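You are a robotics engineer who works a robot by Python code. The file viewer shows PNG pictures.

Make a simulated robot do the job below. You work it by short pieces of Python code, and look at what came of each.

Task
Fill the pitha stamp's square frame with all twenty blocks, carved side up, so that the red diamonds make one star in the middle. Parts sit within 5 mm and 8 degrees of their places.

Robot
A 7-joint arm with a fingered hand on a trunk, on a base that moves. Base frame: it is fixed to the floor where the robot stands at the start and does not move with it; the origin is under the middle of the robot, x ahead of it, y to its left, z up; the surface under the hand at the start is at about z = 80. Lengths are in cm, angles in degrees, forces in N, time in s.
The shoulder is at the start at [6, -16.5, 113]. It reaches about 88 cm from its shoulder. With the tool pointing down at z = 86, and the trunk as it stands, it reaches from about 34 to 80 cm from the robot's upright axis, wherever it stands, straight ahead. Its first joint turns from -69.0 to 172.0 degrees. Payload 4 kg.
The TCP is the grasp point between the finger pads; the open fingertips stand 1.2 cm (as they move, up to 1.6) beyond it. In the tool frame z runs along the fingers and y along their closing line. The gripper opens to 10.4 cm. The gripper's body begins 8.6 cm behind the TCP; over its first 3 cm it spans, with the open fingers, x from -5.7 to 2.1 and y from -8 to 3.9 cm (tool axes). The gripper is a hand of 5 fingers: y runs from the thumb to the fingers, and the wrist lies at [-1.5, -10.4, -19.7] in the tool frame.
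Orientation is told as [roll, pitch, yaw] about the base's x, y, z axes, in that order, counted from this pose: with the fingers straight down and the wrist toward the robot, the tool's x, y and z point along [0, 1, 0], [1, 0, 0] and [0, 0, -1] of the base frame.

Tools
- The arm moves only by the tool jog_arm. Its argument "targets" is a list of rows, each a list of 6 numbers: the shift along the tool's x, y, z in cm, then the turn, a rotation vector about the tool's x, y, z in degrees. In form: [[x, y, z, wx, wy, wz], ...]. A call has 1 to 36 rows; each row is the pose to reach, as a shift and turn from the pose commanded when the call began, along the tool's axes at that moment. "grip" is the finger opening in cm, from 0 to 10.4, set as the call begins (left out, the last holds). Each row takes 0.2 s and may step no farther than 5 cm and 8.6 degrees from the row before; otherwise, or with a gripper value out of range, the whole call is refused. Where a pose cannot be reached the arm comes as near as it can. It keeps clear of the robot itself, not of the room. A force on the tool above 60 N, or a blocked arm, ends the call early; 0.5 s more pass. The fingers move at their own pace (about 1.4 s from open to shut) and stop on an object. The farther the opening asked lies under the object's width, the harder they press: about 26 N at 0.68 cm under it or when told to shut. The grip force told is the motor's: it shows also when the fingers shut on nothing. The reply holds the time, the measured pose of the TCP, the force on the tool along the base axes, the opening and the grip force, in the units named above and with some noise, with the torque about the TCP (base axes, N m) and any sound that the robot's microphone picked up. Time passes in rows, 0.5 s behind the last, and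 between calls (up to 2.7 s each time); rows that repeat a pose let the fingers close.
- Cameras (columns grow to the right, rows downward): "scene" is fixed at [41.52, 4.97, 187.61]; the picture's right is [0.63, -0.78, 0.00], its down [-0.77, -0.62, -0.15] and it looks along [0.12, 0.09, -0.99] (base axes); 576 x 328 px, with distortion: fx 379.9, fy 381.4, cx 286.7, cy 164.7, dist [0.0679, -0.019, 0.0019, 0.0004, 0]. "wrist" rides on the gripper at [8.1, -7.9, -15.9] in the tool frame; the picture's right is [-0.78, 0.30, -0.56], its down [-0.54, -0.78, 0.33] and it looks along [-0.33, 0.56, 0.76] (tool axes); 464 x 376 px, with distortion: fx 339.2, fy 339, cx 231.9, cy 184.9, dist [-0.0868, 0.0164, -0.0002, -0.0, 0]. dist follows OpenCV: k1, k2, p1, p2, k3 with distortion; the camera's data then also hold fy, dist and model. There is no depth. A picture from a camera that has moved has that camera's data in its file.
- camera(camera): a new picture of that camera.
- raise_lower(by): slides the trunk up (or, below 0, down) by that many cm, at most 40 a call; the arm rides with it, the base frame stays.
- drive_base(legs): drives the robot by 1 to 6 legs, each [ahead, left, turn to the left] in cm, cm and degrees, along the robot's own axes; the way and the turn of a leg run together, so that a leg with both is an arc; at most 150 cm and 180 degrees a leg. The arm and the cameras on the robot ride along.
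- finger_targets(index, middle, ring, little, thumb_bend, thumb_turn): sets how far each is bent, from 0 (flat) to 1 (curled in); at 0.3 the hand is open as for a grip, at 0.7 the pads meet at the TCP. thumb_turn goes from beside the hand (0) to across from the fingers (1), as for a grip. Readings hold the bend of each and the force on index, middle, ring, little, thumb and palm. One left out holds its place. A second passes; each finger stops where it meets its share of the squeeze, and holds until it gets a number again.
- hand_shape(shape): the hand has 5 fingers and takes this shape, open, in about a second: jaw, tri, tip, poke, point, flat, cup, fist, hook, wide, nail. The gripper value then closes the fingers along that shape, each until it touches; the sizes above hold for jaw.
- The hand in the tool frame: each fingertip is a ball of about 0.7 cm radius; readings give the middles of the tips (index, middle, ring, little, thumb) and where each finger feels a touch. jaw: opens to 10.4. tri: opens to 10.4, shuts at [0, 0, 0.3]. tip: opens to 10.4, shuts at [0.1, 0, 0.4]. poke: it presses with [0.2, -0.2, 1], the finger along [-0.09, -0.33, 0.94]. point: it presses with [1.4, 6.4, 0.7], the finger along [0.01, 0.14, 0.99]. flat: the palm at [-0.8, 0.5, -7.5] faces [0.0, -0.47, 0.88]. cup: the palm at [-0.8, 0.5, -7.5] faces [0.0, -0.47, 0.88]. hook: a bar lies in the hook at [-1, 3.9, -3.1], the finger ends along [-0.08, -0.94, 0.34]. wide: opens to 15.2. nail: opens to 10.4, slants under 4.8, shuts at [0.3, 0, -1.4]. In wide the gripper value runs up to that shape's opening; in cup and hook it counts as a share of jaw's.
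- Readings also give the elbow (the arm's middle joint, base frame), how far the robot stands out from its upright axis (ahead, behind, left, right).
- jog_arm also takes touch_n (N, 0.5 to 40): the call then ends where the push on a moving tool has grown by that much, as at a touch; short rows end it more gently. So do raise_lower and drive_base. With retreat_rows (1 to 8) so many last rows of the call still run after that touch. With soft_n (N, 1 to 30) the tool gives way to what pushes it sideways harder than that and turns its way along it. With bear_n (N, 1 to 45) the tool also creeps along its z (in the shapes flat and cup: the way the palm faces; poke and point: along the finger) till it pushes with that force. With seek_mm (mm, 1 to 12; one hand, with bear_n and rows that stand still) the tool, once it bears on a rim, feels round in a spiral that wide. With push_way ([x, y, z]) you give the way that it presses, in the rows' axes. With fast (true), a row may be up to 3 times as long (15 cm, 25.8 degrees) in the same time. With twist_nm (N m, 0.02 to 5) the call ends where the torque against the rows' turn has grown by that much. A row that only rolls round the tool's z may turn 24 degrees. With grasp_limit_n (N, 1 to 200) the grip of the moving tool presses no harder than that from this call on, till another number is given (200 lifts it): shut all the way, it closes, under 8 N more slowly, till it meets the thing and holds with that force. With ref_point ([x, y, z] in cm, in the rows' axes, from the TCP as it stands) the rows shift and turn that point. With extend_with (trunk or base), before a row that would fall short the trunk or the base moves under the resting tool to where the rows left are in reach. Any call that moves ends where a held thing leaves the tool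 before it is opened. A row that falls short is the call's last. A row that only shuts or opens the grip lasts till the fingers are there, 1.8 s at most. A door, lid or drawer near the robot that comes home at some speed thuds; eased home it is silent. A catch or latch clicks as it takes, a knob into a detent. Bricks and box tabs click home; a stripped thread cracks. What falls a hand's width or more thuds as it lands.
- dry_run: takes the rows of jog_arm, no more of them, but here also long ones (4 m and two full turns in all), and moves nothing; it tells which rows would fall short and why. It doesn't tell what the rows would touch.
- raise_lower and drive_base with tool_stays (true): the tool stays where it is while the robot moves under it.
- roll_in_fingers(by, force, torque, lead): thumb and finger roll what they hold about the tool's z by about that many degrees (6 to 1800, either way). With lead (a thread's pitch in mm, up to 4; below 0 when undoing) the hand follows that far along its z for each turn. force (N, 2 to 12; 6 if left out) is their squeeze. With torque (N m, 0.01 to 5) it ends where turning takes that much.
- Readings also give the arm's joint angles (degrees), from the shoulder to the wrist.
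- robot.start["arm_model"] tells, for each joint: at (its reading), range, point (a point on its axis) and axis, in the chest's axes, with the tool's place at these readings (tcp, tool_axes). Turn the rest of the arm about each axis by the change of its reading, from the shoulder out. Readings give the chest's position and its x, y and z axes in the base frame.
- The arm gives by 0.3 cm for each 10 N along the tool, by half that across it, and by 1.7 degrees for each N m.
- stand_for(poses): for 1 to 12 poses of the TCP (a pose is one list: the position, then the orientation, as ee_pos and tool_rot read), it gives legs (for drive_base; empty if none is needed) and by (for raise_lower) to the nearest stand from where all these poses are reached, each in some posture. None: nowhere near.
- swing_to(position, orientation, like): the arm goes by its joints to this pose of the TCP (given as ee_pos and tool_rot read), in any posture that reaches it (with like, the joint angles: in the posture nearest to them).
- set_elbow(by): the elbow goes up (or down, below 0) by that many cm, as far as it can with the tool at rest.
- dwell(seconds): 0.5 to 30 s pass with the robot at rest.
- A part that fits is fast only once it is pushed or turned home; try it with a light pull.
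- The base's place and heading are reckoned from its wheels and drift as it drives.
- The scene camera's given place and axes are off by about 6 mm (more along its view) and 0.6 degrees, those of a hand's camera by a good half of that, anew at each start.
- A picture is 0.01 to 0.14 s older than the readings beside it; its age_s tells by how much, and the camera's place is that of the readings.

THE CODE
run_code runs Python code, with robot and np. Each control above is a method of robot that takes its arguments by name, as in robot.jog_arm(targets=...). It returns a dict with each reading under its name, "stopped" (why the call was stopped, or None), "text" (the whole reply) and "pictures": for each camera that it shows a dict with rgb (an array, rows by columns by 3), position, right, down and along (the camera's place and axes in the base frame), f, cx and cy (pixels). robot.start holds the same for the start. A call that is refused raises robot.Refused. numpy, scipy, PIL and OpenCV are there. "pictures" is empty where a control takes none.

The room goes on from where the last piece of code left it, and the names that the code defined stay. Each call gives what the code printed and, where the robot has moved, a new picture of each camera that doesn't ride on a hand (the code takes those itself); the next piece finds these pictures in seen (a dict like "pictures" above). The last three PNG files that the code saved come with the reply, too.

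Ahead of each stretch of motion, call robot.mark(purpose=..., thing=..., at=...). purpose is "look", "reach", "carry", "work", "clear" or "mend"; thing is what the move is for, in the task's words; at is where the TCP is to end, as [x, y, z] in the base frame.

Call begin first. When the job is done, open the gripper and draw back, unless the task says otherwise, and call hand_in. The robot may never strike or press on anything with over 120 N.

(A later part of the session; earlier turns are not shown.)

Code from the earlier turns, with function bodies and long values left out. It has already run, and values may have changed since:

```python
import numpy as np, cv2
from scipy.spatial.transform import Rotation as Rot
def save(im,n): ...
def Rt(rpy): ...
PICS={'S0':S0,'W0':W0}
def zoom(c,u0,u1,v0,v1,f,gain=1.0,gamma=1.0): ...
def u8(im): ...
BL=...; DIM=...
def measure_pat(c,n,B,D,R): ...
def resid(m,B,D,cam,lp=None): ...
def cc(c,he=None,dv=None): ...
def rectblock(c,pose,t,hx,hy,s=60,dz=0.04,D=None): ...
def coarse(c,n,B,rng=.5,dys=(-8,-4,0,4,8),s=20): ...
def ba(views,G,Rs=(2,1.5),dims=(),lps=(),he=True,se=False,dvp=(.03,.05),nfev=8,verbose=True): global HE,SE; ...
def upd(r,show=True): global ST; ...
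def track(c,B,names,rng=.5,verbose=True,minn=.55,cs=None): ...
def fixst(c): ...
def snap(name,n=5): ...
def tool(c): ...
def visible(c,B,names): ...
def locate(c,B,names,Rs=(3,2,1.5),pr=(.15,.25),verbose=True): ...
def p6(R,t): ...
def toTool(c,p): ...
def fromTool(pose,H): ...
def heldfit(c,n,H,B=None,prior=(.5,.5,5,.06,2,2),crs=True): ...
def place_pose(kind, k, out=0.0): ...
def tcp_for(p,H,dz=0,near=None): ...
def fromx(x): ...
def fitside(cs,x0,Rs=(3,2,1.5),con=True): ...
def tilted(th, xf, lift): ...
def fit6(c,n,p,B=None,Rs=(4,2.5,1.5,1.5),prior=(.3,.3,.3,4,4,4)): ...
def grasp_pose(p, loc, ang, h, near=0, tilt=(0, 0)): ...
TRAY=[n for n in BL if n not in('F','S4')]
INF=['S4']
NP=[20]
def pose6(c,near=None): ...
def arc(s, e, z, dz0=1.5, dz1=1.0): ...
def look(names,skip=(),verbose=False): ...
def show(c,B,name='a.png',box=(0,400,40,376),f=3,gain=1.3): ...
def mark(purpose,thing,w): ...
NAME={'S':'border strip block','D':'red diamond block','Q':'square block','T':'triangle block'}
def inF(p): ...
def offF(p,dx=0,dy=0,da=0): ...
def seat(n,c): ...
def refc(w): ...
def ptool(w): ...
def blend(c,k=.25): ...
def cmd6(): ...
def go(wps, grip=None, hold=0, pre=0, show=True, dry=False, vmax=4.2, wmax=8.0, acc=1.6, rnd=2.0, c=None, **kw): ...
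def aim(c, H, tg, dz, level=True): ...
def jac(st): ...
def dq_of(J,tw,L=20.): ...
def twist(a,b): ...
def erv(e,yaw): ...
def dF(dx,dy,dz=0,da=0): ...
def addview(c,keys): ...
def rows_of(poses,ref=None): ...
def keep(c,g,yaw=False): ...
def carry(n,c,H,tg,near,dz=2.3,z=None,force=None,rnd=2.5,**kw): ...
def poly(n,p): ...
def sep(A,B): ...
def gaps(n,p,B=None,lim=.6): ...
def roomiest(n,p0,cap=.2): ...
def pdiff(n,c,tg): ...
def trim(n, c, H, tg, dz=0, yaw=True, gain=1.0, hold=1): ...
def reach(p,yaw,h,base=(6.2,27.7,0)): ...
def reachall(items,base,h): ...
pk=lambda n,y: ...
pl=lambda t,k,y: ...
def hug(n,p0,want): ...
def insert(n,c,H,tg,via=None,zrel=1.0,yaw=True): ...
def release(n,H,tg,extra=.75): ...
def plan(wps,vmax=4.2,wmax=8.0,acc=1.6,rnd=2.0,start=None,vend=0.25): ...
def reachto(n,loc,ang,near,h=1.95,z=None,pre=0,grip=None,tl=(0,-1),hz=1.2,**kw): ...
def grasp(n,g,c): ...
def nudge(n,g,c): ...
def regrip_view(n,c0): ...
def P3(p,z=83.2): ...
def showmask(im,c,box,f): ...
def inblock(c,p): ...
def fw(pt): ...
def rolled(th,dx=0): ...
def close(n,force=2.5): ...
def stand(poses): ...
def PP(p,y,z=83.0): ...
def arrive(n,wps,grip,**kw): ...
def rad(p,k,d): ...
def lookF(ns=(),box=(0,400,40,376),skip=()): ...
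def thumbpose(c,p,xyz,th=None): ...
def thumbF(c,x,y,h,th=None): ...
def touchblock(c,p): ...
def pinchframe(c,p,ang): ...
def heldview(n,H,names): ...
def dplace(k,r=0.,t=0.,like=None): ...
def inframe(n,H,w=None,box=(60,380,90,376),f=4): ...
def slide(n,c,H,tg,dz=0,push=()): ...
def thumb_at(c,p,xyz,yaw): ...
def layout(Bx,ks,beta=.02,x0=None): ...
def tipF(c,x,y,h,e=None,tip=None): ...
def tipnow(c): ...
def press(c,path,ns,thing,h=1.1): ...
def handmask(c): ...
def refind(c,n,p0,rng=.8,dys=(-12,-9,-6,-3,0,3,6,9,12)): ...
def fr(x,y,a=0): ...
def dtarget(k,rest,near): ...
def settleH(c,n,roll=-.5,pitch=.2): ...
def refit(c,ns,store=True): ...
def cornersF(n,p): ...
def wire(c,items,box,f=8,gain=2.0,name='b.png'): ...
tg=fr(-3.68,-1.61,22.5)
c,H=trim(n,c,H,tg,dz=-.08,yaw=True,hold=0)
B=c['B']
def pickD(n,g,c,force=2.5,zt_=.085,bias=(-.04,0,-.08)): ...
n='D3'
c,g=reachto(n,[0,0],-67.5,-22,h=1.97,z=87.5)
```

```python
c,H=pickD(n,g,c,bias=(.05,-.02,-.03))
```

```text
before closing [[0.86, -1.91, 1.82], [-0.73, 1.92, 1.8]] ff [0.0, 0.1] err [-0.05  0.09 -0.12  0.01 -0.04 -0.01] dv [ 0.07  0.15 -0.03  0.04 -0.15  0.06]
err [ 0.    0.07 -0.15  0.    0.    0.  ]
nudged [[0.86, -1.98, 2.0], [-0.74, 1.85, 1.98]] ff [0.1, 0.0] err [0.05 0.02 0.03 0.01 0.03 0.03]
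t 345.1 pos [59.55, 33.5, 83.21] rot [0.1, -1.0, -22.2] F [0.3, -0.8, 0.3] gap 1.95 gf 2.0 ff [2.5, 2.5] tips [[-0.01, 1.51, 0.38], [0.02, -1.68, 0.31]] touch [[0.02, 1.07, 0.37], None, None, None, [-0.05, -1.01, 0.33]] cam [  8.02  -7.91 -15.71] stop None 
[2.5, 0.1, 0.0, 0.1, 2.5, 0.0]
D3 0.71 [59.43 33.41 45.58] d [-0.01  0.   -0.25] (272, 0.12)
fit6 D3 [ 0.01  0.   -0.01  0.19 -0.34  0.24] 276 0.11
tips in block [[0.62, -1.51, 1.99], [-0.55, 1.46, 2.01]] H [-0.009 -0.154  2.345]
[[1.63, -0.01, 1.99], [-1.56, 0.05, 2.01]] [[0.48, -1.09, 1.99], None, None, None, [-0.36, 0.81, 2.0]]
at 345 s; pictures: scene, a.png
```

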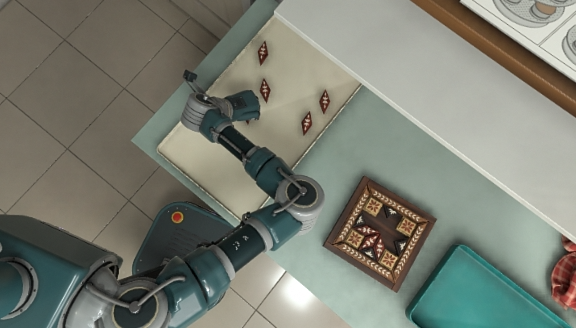

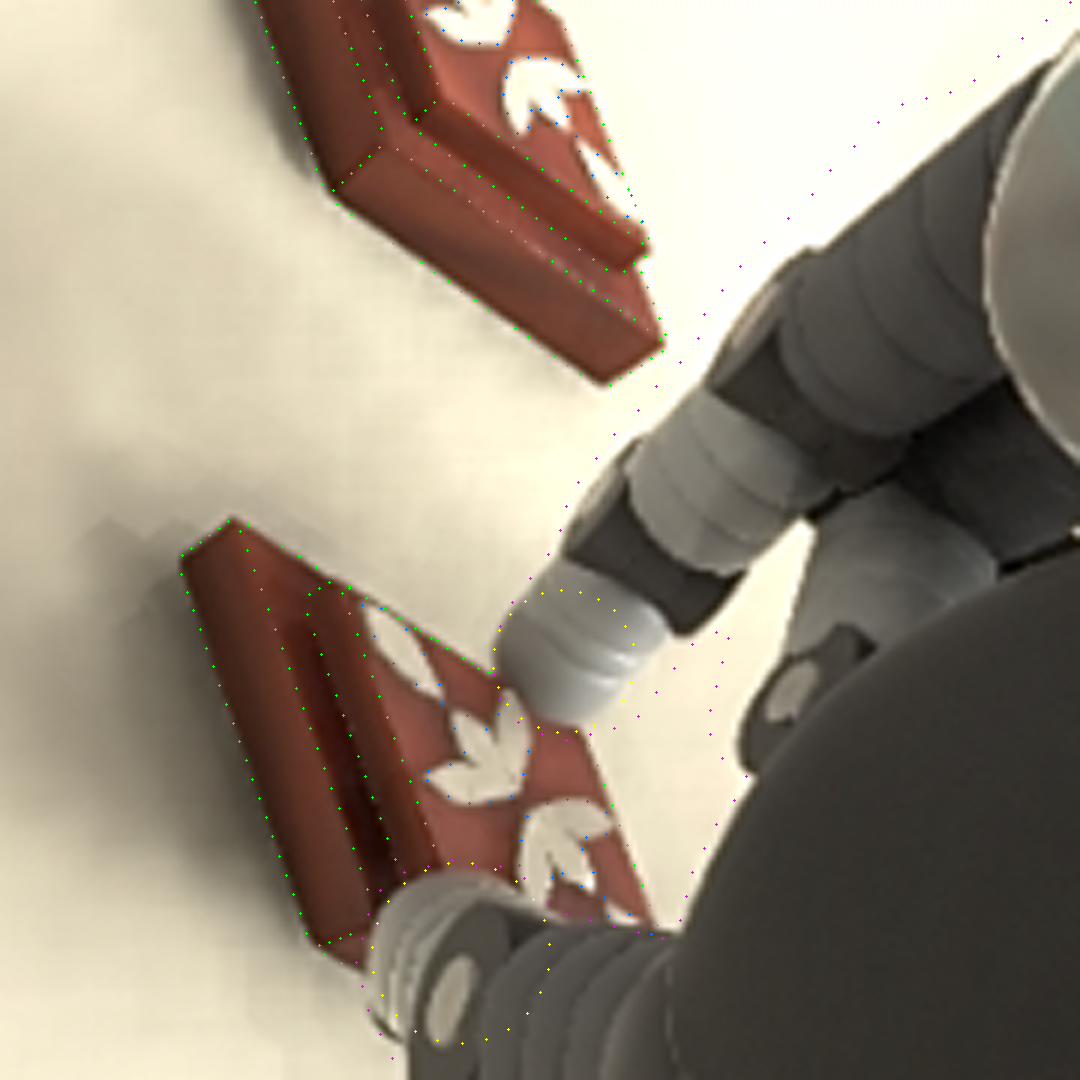

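```python
near=7.5; tg=dtarget(5,[0,1,6,7],near); print(inF(tg),gaps(n,tg))
w=tcp_for(tg,H,2.45,near); print(w); assert go(arc(cmd6(),w,87.0),dry=True,rnd=2.5)
c,H=carry(n,c,H,tg,near,dz=2.45,z=87.0); print(gaps(n,c['B'][n]),pdiff(n,c,tg)); refit(c,['D4','D5','Q4','T2','T1'],store=False)
```

```text
[-1.43, -3.65, 67.48, 0.0, 0.0, 0.0] {'S3': 0.187, 'Q4': 0.159, 'D8': 0.284, 'T2': 0.169, 'D5': 0.304, 'D4': 0.148}
[ 55.4296413  -20.68859748  86.02682926  -0.22267911  -0.89968613   6.91309356]
18 every row is in reach
t 350.0 pos [55.42, -20.73, 86.15] rot [-0.4, -1.3, 6.5] F [-0.4, 0.2, -0.7] gap 1.94 gf 2.7 ff [2.4, 2.3] tips [[-0.01, 1.51, 0.38], [0.02, -1.68, 0.31]] touch [[-0.02, 0.99, 0.38], None, None, None, [-0.02, -1.08, 0.37]] cam [  8.09  -7.79 -15.91] stop None 
   rows 19 q [56.4, 101.2, -99.5, 88.9, 125.2, -10.8, -32.4] elbow [20.53, -20.27, 127.3] chest z 124.91 []
loc ['F', 'S4', 'S1', 'S3', 'S2', 'Q1', 'Q2', 'Q4', 'Q3', 'T4', 'T3', 'T1', 'D8', 'T2', 'D5', 'D4'] dv [ 0.01 -0.02 -0.09  0.15  0.03  0.26] n 5595 med 0.16
fit6 D3 [-0.02  0.03 -0.    0.06 -0.61  0.1 ] 278 0.12
score 0.81 pose [-1.33, -3.75, 67.44, 2.57, -0.97, -0.29] tips [[0.6, -1.56, 1.98], [-0.56, 1.41, 2.03]] slip [ 0.03  -0.014  0.002] [-0.6 -0.  -0.1]
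arm err [ 0.12 -0.11  0.12 -0.09 -0.4  -0.15]
{'S3': 0.088, 'Q4': 0.264, 'D8': 0.435, 'T2': 0.021, 'D5': 0.454, 'D4': 0.298} [-0.11464002  0.08627441  0.04624231]
D4 [-3.7, -1.63, 22.2] -> [-3.71, -1.63, 22.13] (414, 0.11)
D5 [-3.67, 1.41, -21.42] -> [-3.68, 1.41, -21.53] (493, 0.13)
Q4 [-5.07, -5.22, -0.0] -> [-5.07, -5.22, -0.02] (376, 0.1)
T2 [0.05, -6.34, 90.15] -> [0.07, -6.33, 90.37] (84, 0.06)
T1 [-6.29, -0.05, 0.0] -> [-6.29, -0.04, -0.45] (313, 0.11)
at 350 s; pictures: scene, a.png
```

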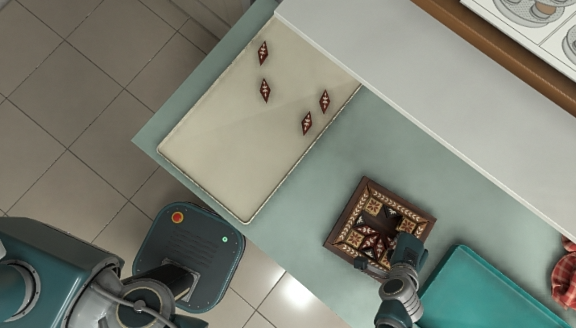

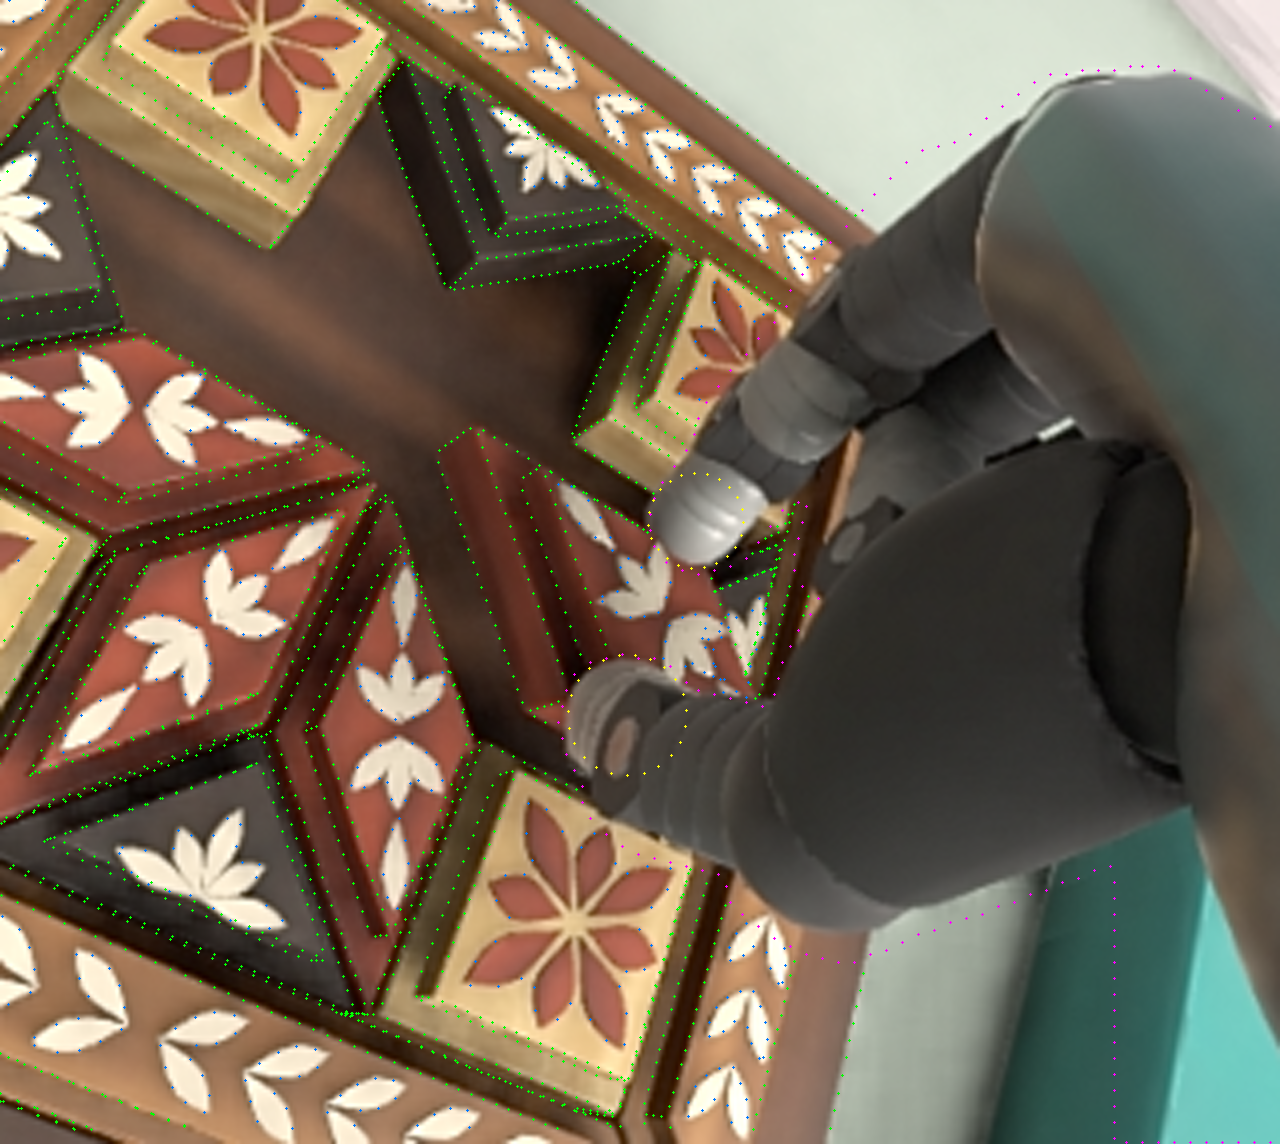

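```python
refit(c,['D4','D5','Q4','T1']); tg=hug(n,tg,{'Q4':.11,'D4':.155,'T2':.165}); print(inF(tg),gaps(n,tg))
c,H=trim(n,c,H,tg,dz=-1.0,yaw=False,hold=0); print(cornersF(n,c['B'][n]).tolist())
```

```text
D4 [-3.7, -1.63, 22.2] -> [-3.71, -1.63, 22.13] (414, 0.11)
D5 [-3.67, 1.41, -21.42] -> [-3.68, 1.41, -21.53] (493, 0.13)
Q4 [-5.07, -5.22, -0.0] -> [-5.07, -5.22, -0.02] (376, 0.1)
T1 [-6.29, -0.05, 0.0] -> [-6.29, -0.04, -0.45] (313, 0.11)
[-1.48, -3.7, 67.48, 0.0, 0.0, 0.0] {'S3': 0.134, 'Q4': 0.11, 'D8': 0.355, 'T2': 0.167, 'D5': 0.306, 'D4': 0.156}
t 351.0 F [-0.4, 0.9, -0.1] ff [2.4, 2.2] gap 1.94 step [-0.16  0.03 -1.    0.    0.    0.  ]
loc ['F', 'S4', 'S1', 'S3', 'S2', 'Q1', 'Q2', 'Q4', 'Q3', 'T4', 'T3', 'T1', 'D8', 'T2', 'D5', 'D4'] dv [ 0.05 -0.06 -0.09  0.22 -0.03  0.04] n 5464 med 0.17
fit6 D3 [ 0.01  0.02  0.    0.36 -0.34  0.4 ] 274 0.12
score 0.88 pose [-1.53, -3.65, 67.87, 1.54, -1.19, -0.65] tips [[0.58, -1.56, 1.97], [-0.56, 1.42, 2.04]] slip [ 0.017  0.013 -0.   ] [-0.4  0.3 -0.4]
arm err [-0.07  0.03 -0.03 -0.07  0.03  0.03]
gaps {'S3': 0.172, 'Q4': 0.059, 'D8': 0.364, 'T2': 0.224, 'D5': 0.229, 'D4': 0.066} off [ 0.06 -0.04 -0.38]
[[-0.13, -0.19, 1.59], [-2.97, -3.07, 1.51], [-2.94, -7.12, 1.5], [-0.1, -4.24, 1.58]]
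at 351 s; pictures: scene, a.png
```

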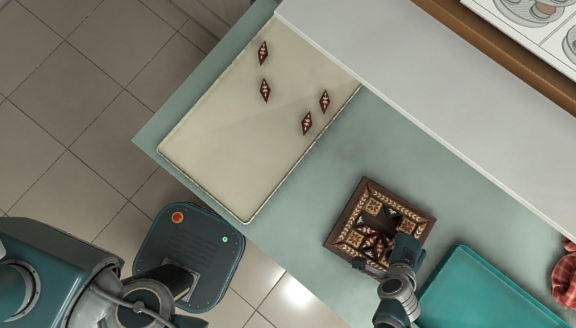

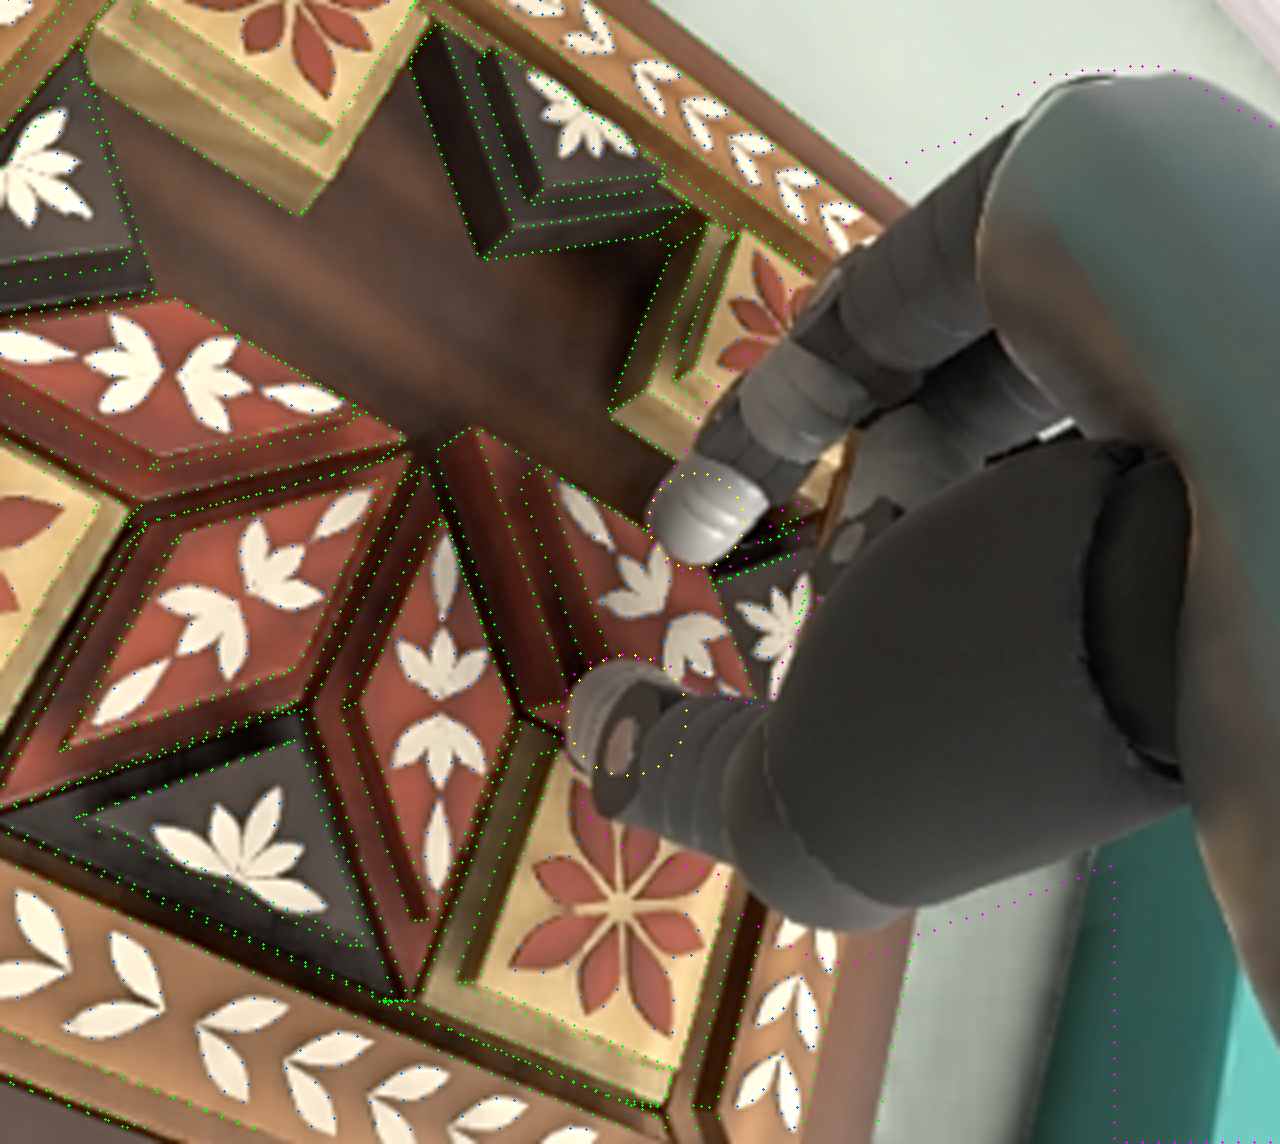

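```python
t2=hug(n,tg,{'Q4':.14,'D4':.165,'T2':.155}); print(inF(t2),gaps(n,t2))
c,H=insert(n,c,H,t2,zrel=1.17,yaw=False); print(cornersF(n,c['B'][n]).tolist())
```

```text
[-1.45, -3.69, 67.48, 0.0, 0.0, 0.0] {'S3': 0.149, 'Q4': 0.14, 'D8': 0.323, 'T2': 0.156, 'D5': 0.317, 'D4': 0.167}
t 351.7 F [-0.1, 0.6, -0.3] ff [2.3, 2.4] gap 1.94 touch [[0.02, 1.07, 0.43], [0.0, -1.09, 0.31]]
loc ['F', 'S4', 'S1', 'S3', 'S2', 'Q1', 'Q2', 'Q4', 'Q3', 'T4', 'T3', 'T1', 'D8', 'T2', 'D5', 'D4'] dv [ 0.06  0.    0.04  0.18 -0.08  0.11] n 5370 med 0.17
fit6 D3 [-0.05  0.07  0.01  1.6   1.11  0.5 ] 276 0.15
score 0.88 pose [-1.31, -3.52, 68.32, 1.12, 0.33, -1.98] tips [[0.56, -1.58, 1.99], [-0.56, 1.41, 2.01]] slip [ 0.076 -0.041 -0.008] [ 0.9  1.7 -0.5]
arm err [ 0.16  0.11 -0.05  0.07  0.03 -0.01]
gaps {'S3': 0.297, 'Q4': 0.277, 'D8': 0.228, 'T2': 0.135, 'D5': 0.252, 'D4': 0.105} off [-0.12 -0.17 -0.84]
[[0.07, -0.05, 1.25], [-2.75, -2.95, 1.13], [-2.69, -6.99, 0.99], [0.13, -4.09, 1.11]]
at 352 s; pictures: scene, a.png
```

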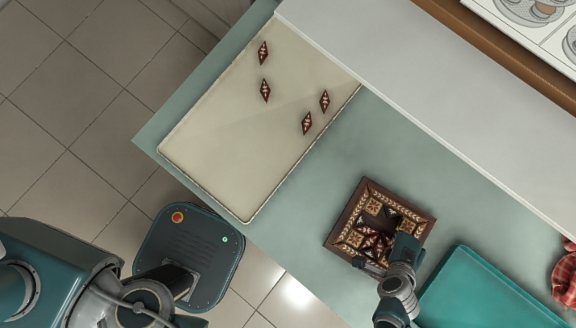

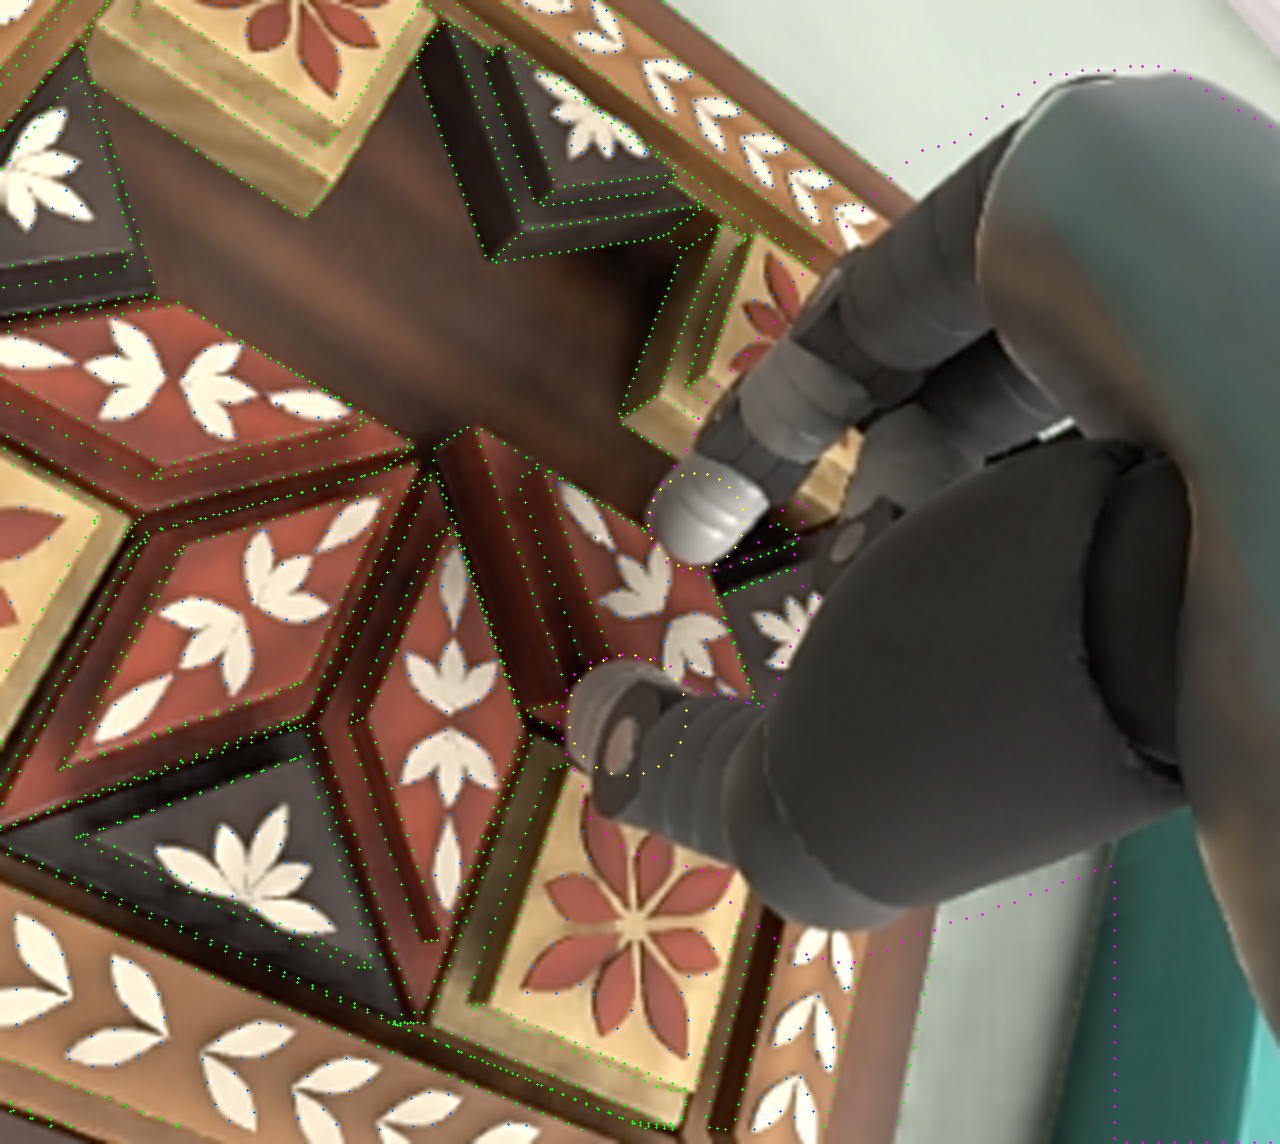

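```python
def inframe(n,H,w=None,box=(60,380,90,376),f=4):
    NP[0]+=1; c=snap('P%d'%NP[0],8); B={k:BL[k] for k in ['F']+INF}; B[n]=fromTool(tool(c),H)
    c['names']=locate(c,B,['F']+INF,verbose=False); B[n]=fromTool(tool(c),H)
    m=measure_pat(c,n,B,DIM,2.); r=resid(m,{n:B[n]},DIM,cc(c)); rm=np.median(np.abs(r)); print('pattern res',rm.round(2),len(r))
    if rm<.17: p=B[n]; H2=H
    else:
        sc,p=coarse(c,n,B,.3,dys=(-6,-3,0,3,6))
        if sc>.5 and (np.linalg.norm(p[:2]-B[n][:2])>.12 or abs(p[2]-B[n][2])>4): B[n]=p
        p=fit6(c,n,B[n],B,Rs=(3,2,1.5,1.5),prior=(.3,.3,.03,2,2,4)); H2=toTool(c,p)
    B[n]=p; c['B']={k:v.copy() for k,v in B.items()}; c['held']=n; HS.append((n,H2))
    print('pose',inF(p),'tips',inblock(c,p).tolist(),'slip',(H2[1]-H[1]).round(3),np.degrees(Rot.from_matrix(H2[0]@H[0].T).as_rotvec()).round(1))
    if w is not None: print('arm err',(pose6(c)-w).round(2))
    show(c,B,box=box,f=f); return c,H2
HS=[]
# take the in-hand pose from before the edge mix-up
Hb=(Rot.from_rotvec(np.radians([.9,1.7,-.5])).as_matrix().T@H[0],H[1]-[.076,-.041,-.008])
c,H=inframe(n,Hb); print(gaps(n,c['B'][n]),pdiff(n,c,tg))
c,H=trim(n,c,H,tg,dz=0.03,yaw=False,hold=0,gain=.9)
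```

```text
pattern res 0.18 80
fit6 D3 [-0.06  0.08  0.01  1.71  1.25  0.6 ] 277 0.15
pose [-1.32, -3.51, 68.38, 1.12, 0.51, -2.07] tips [[0.56, -1.59, 1.99], [-0.56, 1.41, 2.01]] slip [ 0.082 -0.046 -0.009] [ 1.   1.9 -0.6]
{'S3': 0.302, 'Q4': 0.272, 'D8': 0.217, 'T2': 0.139, 'D5': 0.241, 'D4': 0.094} [-0.14098689 -0.19646084 -0.89768614]
t 352.3 F [-0.4, 0.0, -0.9] ff [2.4, 2.3] gap 1.94 step [-0.13 -0.18  0.03  0.    0.    0.  ]
pattern res 0.24 81
fit6 D3 [-0.04  0.04  0.01  0.8   1.03 -0.01] 263 0.17
pose [-1.55, -3.64, 68.33, 1.17, 1.63, -2.54] tips [[0.55, -1.59, 2.01], [-0.56, 1.4, 1.97]] slip [ 0.04  -0.036 -0.01 ] [0.9 0.9 0. ]
arm err [-0.05 -0.01  0.01 -0.08 -0.05  0.  ]
gaps {'S3': 0.175, 'Q4': 0.033, 'D8': 0.386, 'T2': 0.22, 'D5': 0.209, 'D4': 0.017} off [ 0.07 -0.03 -0.84]
at 352 s; pictures: scene, a.png
```

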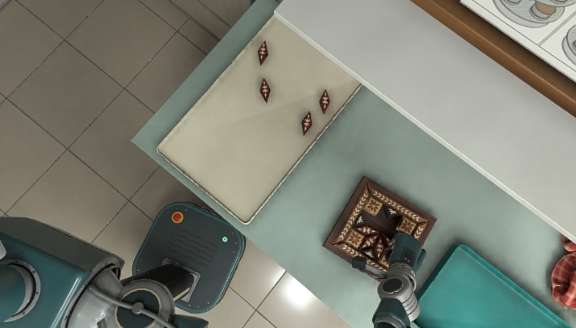

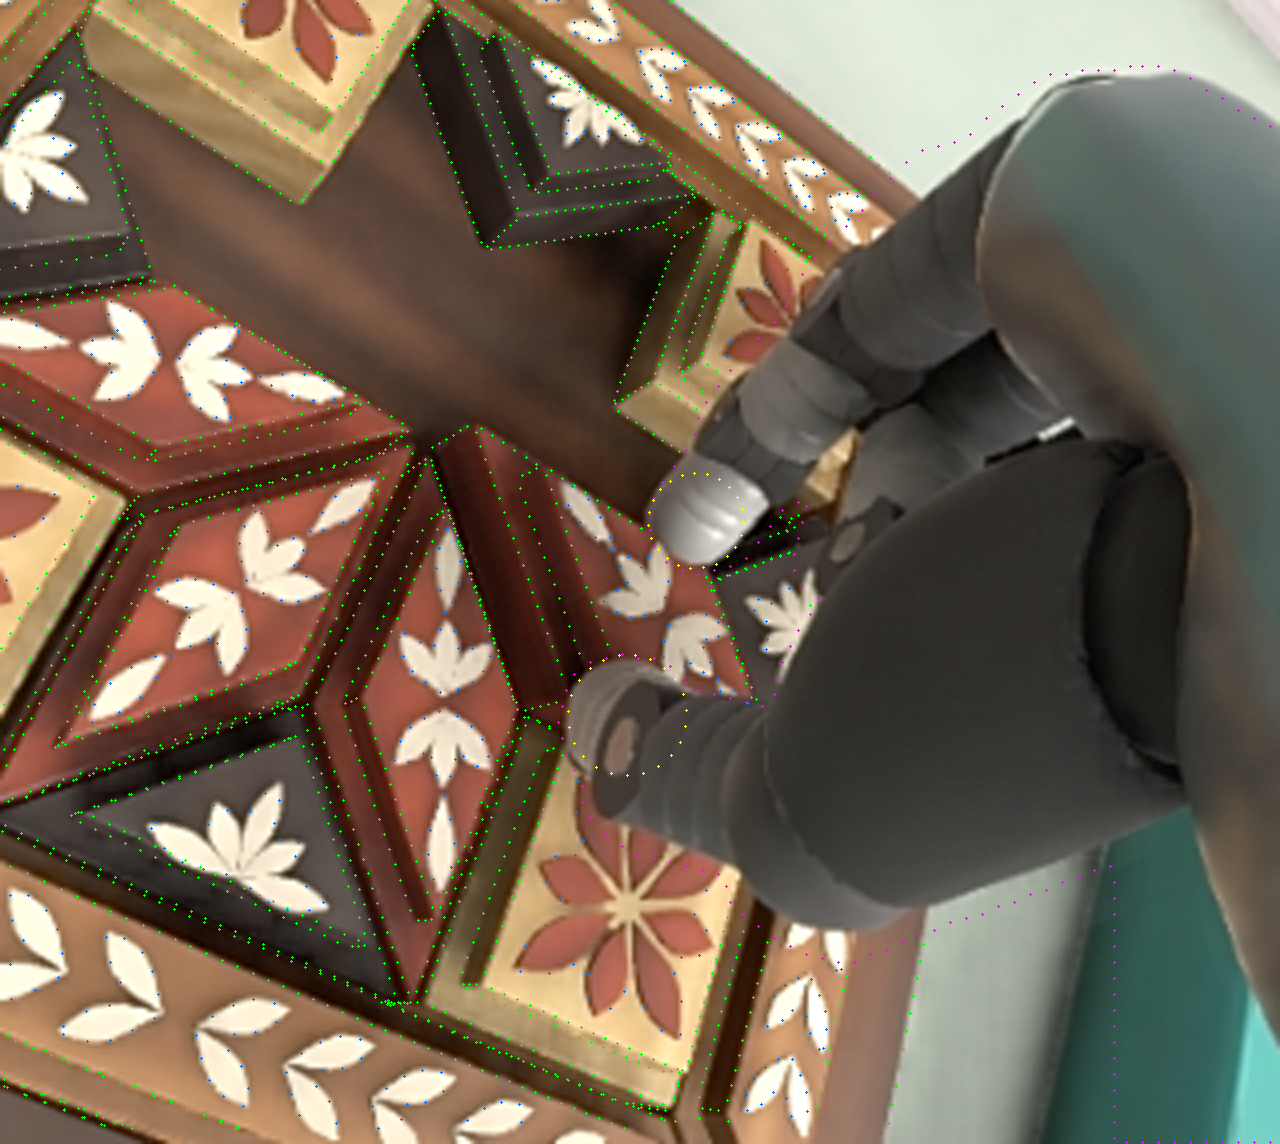

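```python
def patres(c,n,H):
    B=dict(c['B']); B[n]=fromTool(tool(c),H); m=measure_pat(c,n,B,DIM,2.); r=resid(m,{n:B[n]},DIM,cc(c))
    A=m['nr']*m['w'][:,None]; d=np.linalg.lstsq(A,r,rcond=None)[0]; return np.median(np.abs(r)).round(2),d.round(2)
print(patres(c,n,Hb),patres(c,n,H))
p=fromTool(tool(c),Hb); print(inF(p),gaps(n,p),cornersF(n,p).tolist())
B=c['B']; wire(c,[(n,p,0,(0,255,0)),(n,p,1.35,(255,255,0)),('D4',B['D4'],1.35,(0,200,255)),('Q4',B['Q4'],1.35,(255,0,255))],(140,270,180,310),f=8,gain=3.5)
```

```text
(np.float64(0.27), array([0.  , 0.05])) (np.float64(0.16), array([-0.09, -0.1 ]))
[-1.47, -3.77, 67.83, 1.16, -1.2, -0.67] {'S3': 0.061, 'Q4': 0.119, 'D8': 0.402, 'T2': 0.104, 'D5': 0.343, 'D4': 0.19} [[-0.06, -0.31, 1.2], [-2.91, -3.18, 1.12], [-2.88, -7.23, 1.11], [-0.04, -4.35, 1.19]]
at 352 s; pictures: b.png
```

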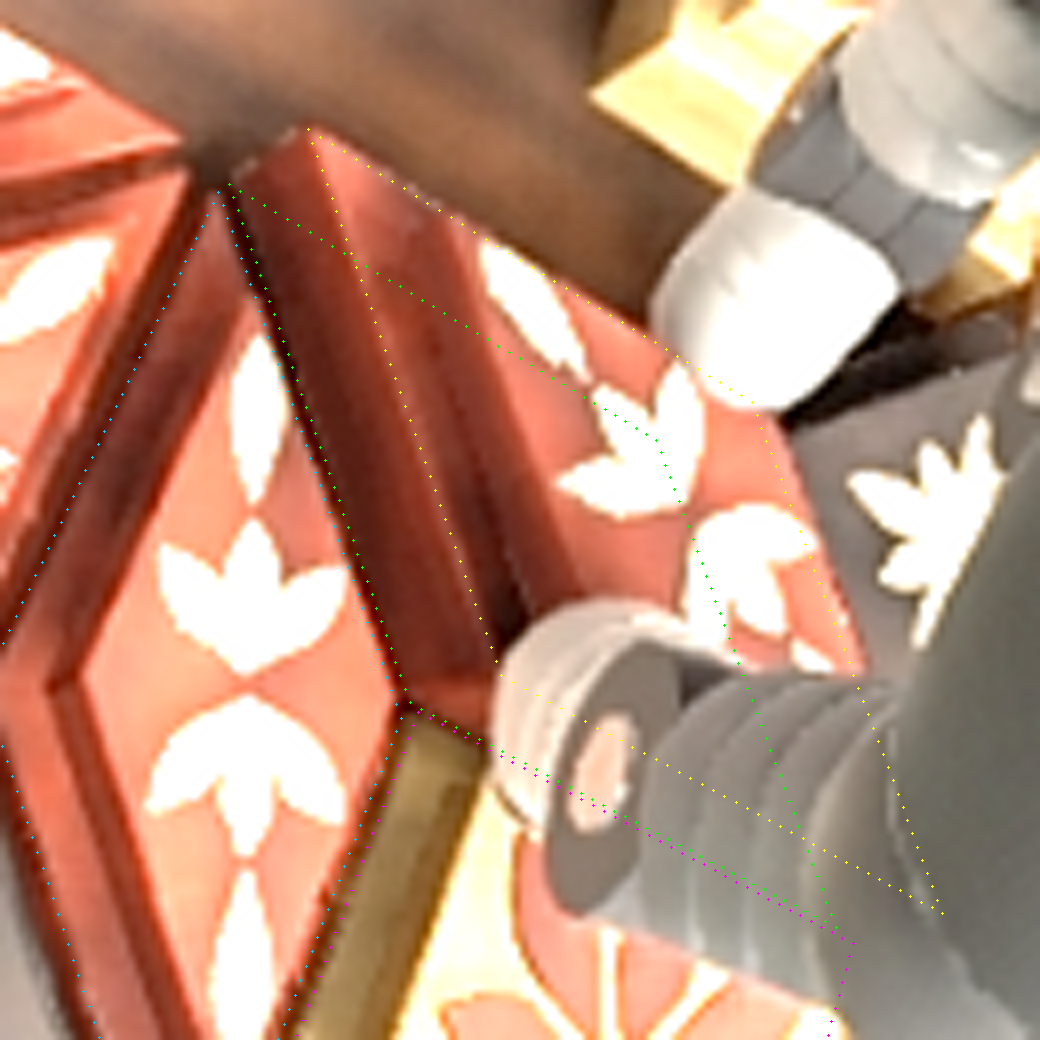

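```python
mark('clear',NAME['D'],cmd6()); c=release(n,Hb,tg,extra=.25); refit(c,['D4','Q4','T2'],store=False)
```

```text
fit6 D3 [-0.02  0.03  0.06  0.4  -0.35  0.29] 271 0.1
t 353.4 landed 0.89 [-1.32, -3.7, 66.6, 0.0, 0.0, 0.0] (268, 0.11) 6dof [-1.33, -3.66, 66.89, 0.06, -0.22, -0.48] gaps {'S3': 0.161, 'Q4': 0.227, 'D8': 0.459, 'T2': 0.044, 'D5': 0.475, 'D4': 0.287} ff [0.0, 0.0] []
D4 [-3.71, -1.63, 22.13] -> [-3.71, -1.63, 22.18] (420, 0.12)
Q4 [-5.07, -5.22, -0.02] -> [-5.08, -5.22, 0.03] (320, 0.13)
T2 [0.05, -6.34, 90.15] -> [0.07, -6.31, 90.63] (115, 0.14)
at 353 s; pictures: scene, a.png
```

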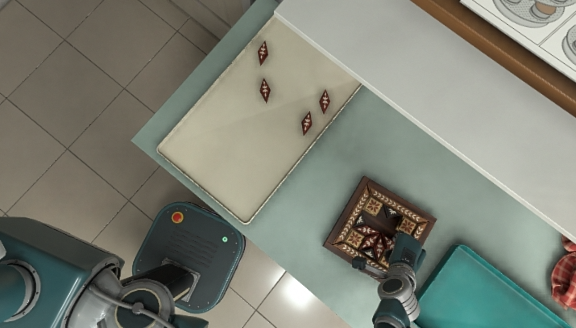

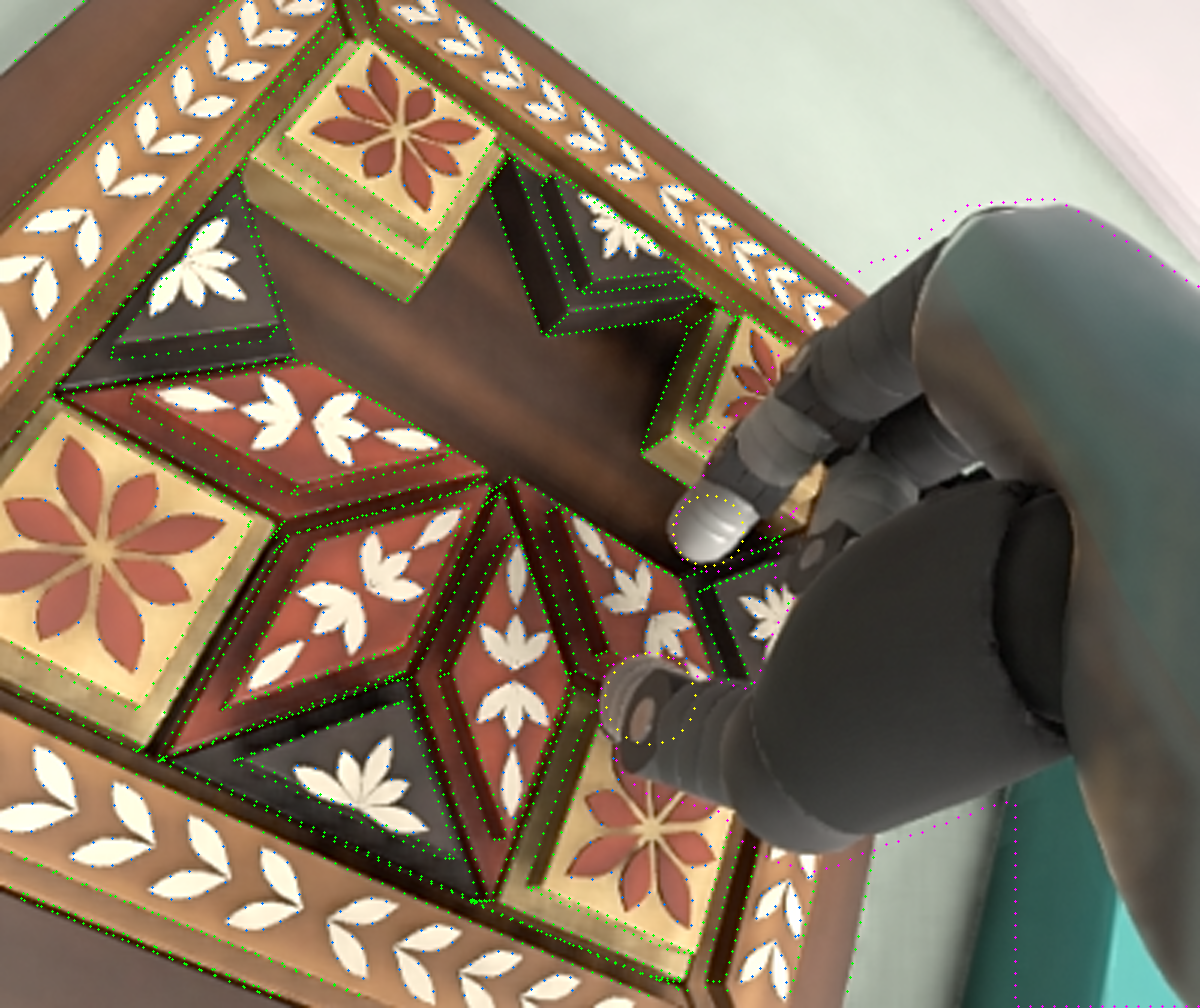

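```python
n='D2'; c,g=reachto(n,[0,0],-67.5,-22,h=1.97,z=87.5)
```

```text
19 every row is in reach
t 358.6 pos [68.0, 33.33, 84.27] rot [-0.1, -1.1, -22.1] F [1.5, -0.2, 0.2] gap 2.79 gf 0.1 ff [0.1, 0.0] tips [[-0.03, 2.19, 0.46], [-0.01, -2.24, 0.29]] touch None cam [  8.12  -7.91 -15.7 ] stop None 
   rows 19 q [58.5, 27.6, -80.3, 85.0, 24.5, -86.1, 97.6] elbow [45.43, 6.56, 109.1] chest z 125.03 []
loc ['D1', 'D2'] dv [ 0.03 -0.01 -0.   -0.03 -0.09  0.13] n 771 med 0.16
D2 0.72 [67.86 33.37 45.59] d [ 0.   -0.    0.26] (322, 0.09)
arm err [ 0.13  0.01 -0.07 -0.03 -0.15  0.31]
at 359 s; pictures: scene, a.png
```

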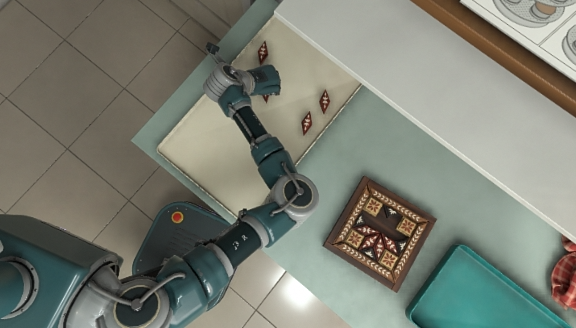

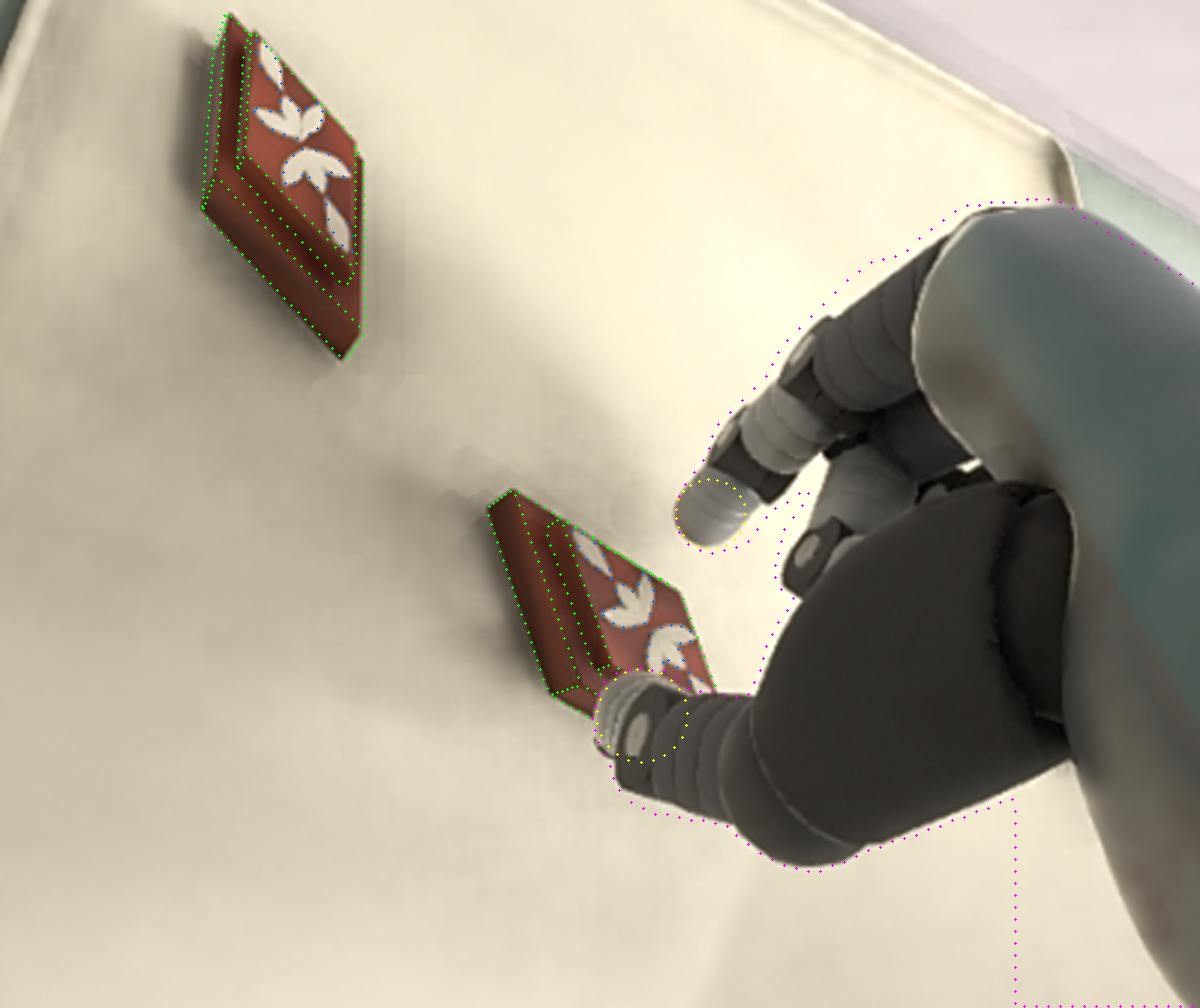

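```python
c,H=pickD(n,g,c,bias=(0,0,0),zt_=.09)
```

```text
before closing [[0.79, -2.02, 1.91], [-0.89, 2.08, 1.98]] ff [0.0, 0.0] err [-0.08  0.05 -0.   -0.06 -0.04  0.02] dv [ 0.15 -0.02  0.02  0.03 -0.12  0.03]
err [-0.08  0.05 -0.    0.    0.    0.  ]
t 361.1 pos [67.81, 33.43, 83.08] rot [-0.1, -1.1, -22.1] F [0.0, 0.9, 0.4] gap 1.36 gf 2.2 ff [3.4, 3.1] tips [[0.07, 1.48, 0.53], [0.02, -1.69, 0.33]] touch [[0.08, 1.02, 0.48], None, None, None, [-0.1, -1.08, 0.46]] cam [  8.04  -8.03 -15.75] stop None 
[3.4, 0.1, 0.0, 0.0, 3.1, 0.0]
D2 0.71 [67.82 33.27 46.57] d [-0.04 -0.1   0.99] (263, 0.12)
fit6 D2 [-0.    0.03  0.02  0.5  -0.13  0.18] 266 0.1
tips in block [[0.66, -1.38, 1.95], [-0.56, 1.55, 2.09]] H [-0.003 -0.086  2.453]
[[1.53, 0.11, 1.95], [-1.65, 0.04, 2.09]] [[0.5, -0.95, 1.99], None, None, None, [-0.45, 0.93, 1.97]]
at 361 s; pictures: scene, a.png
```

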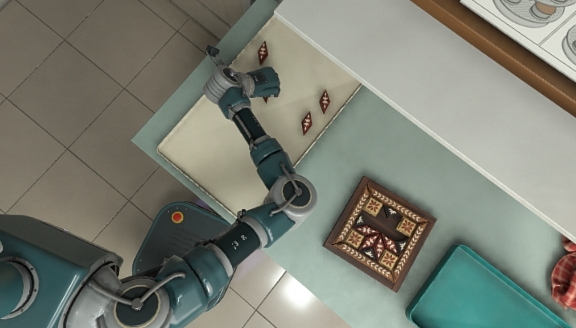

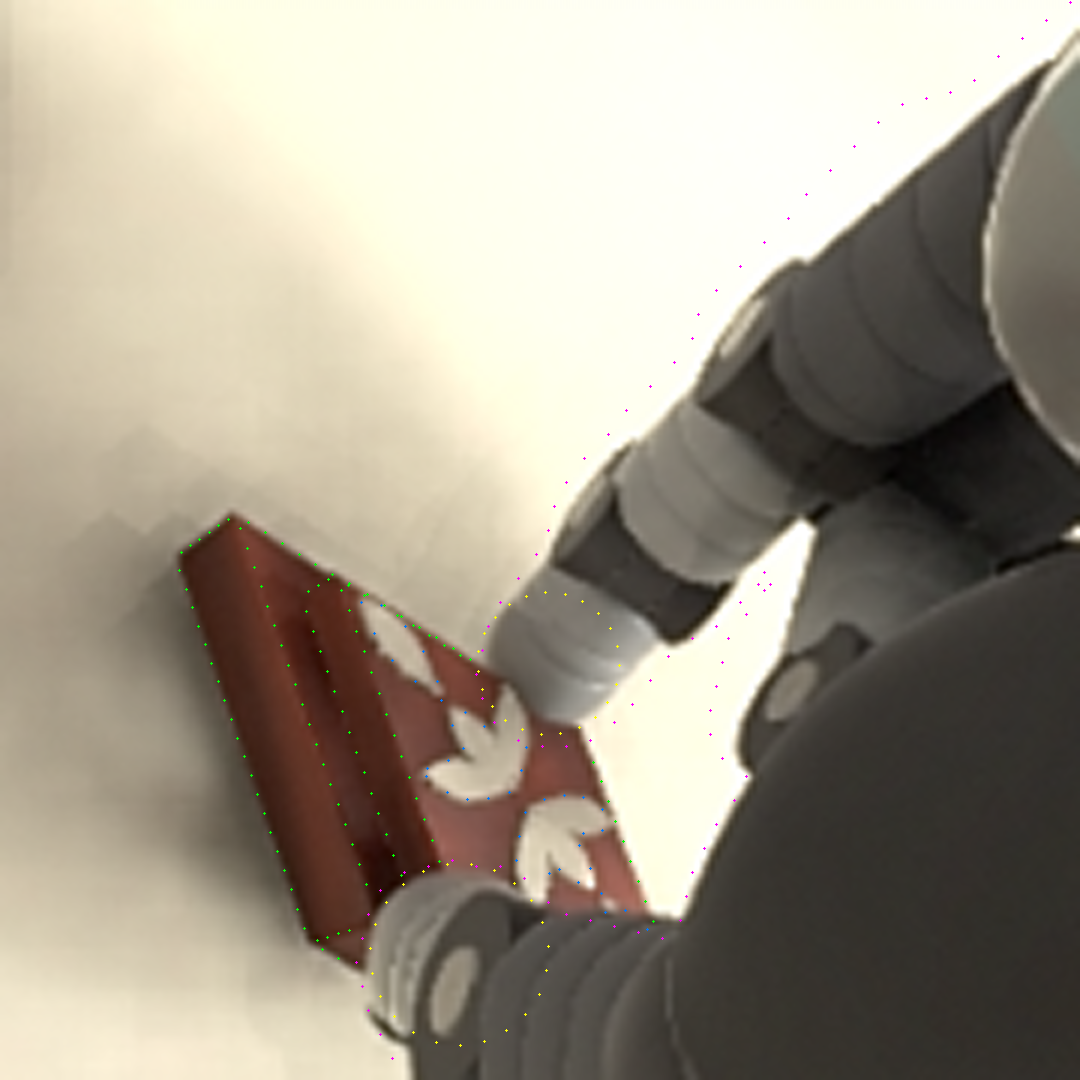

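```python
def samepose(c,c0):
    p0,R0=tool(c0); c['dv']=np.r_[p0-c['st']['ee_pos'],np.degrees(Rot.from_matrix(R0@Rt(c['st']['tool_rot']).T).as_rotvec())]
c0=PICS['P%d'%(NP[0]-1)]; print(pose6(c0),pose6(c)); samepose(c,c0); print(pose6(c))
o=track(c,BL,[n]); Bv={k:BL[k] for k in TRAY}; p=fit6(c,n,o[n],Bv,Rs=(1.5,1.5),prior=(.3,.3,.05,2,2,2)); H=toTool(c,p); print(p,H[1],pinchframe(c,p,-67.5).tolist()); Bv[n]=p; c['B']=Bv
print([ (k,h[1].round(2)) for k,h in HS], Hb[1])
```

```text
[ 67.82610526  33.37150156  82.98357785  -0.08493635  -1.18628481 -21.84666254] [ 67.85668046  33.29842431  83.13744628  -0.32642006  -1.06352272 -21.39684661]
[ 67.82610526  33.37150156  82.98357785  -0.08493635  -1.18628481 -21.84666254]
D2 0.68 [67.74 33.44 45.83] d [-0.12  0.07  0.24] (268, 0.11)
fit6 D2 [ 0.   -0.   -0.01  0.14 -0.03  0.06] 270 0.1
[67.73821725 33.43774565 45.8879975  80.65702185  0.07942266 -0.11788511] [ 0.03222632 -0.15437131  2.3238129 ] [[1.6, 0.04, 1.83], [-1.58, 0.0, 1.96]]
[('D3', array([ 0.12, -0.2 ,  2.34])), ('D3', array([ 0.16, -0.24,  2.33]))] [ 0.03924813 -0.15595894  2.34709373]
at 361 s; pictures: none, as the robot has not moved
```

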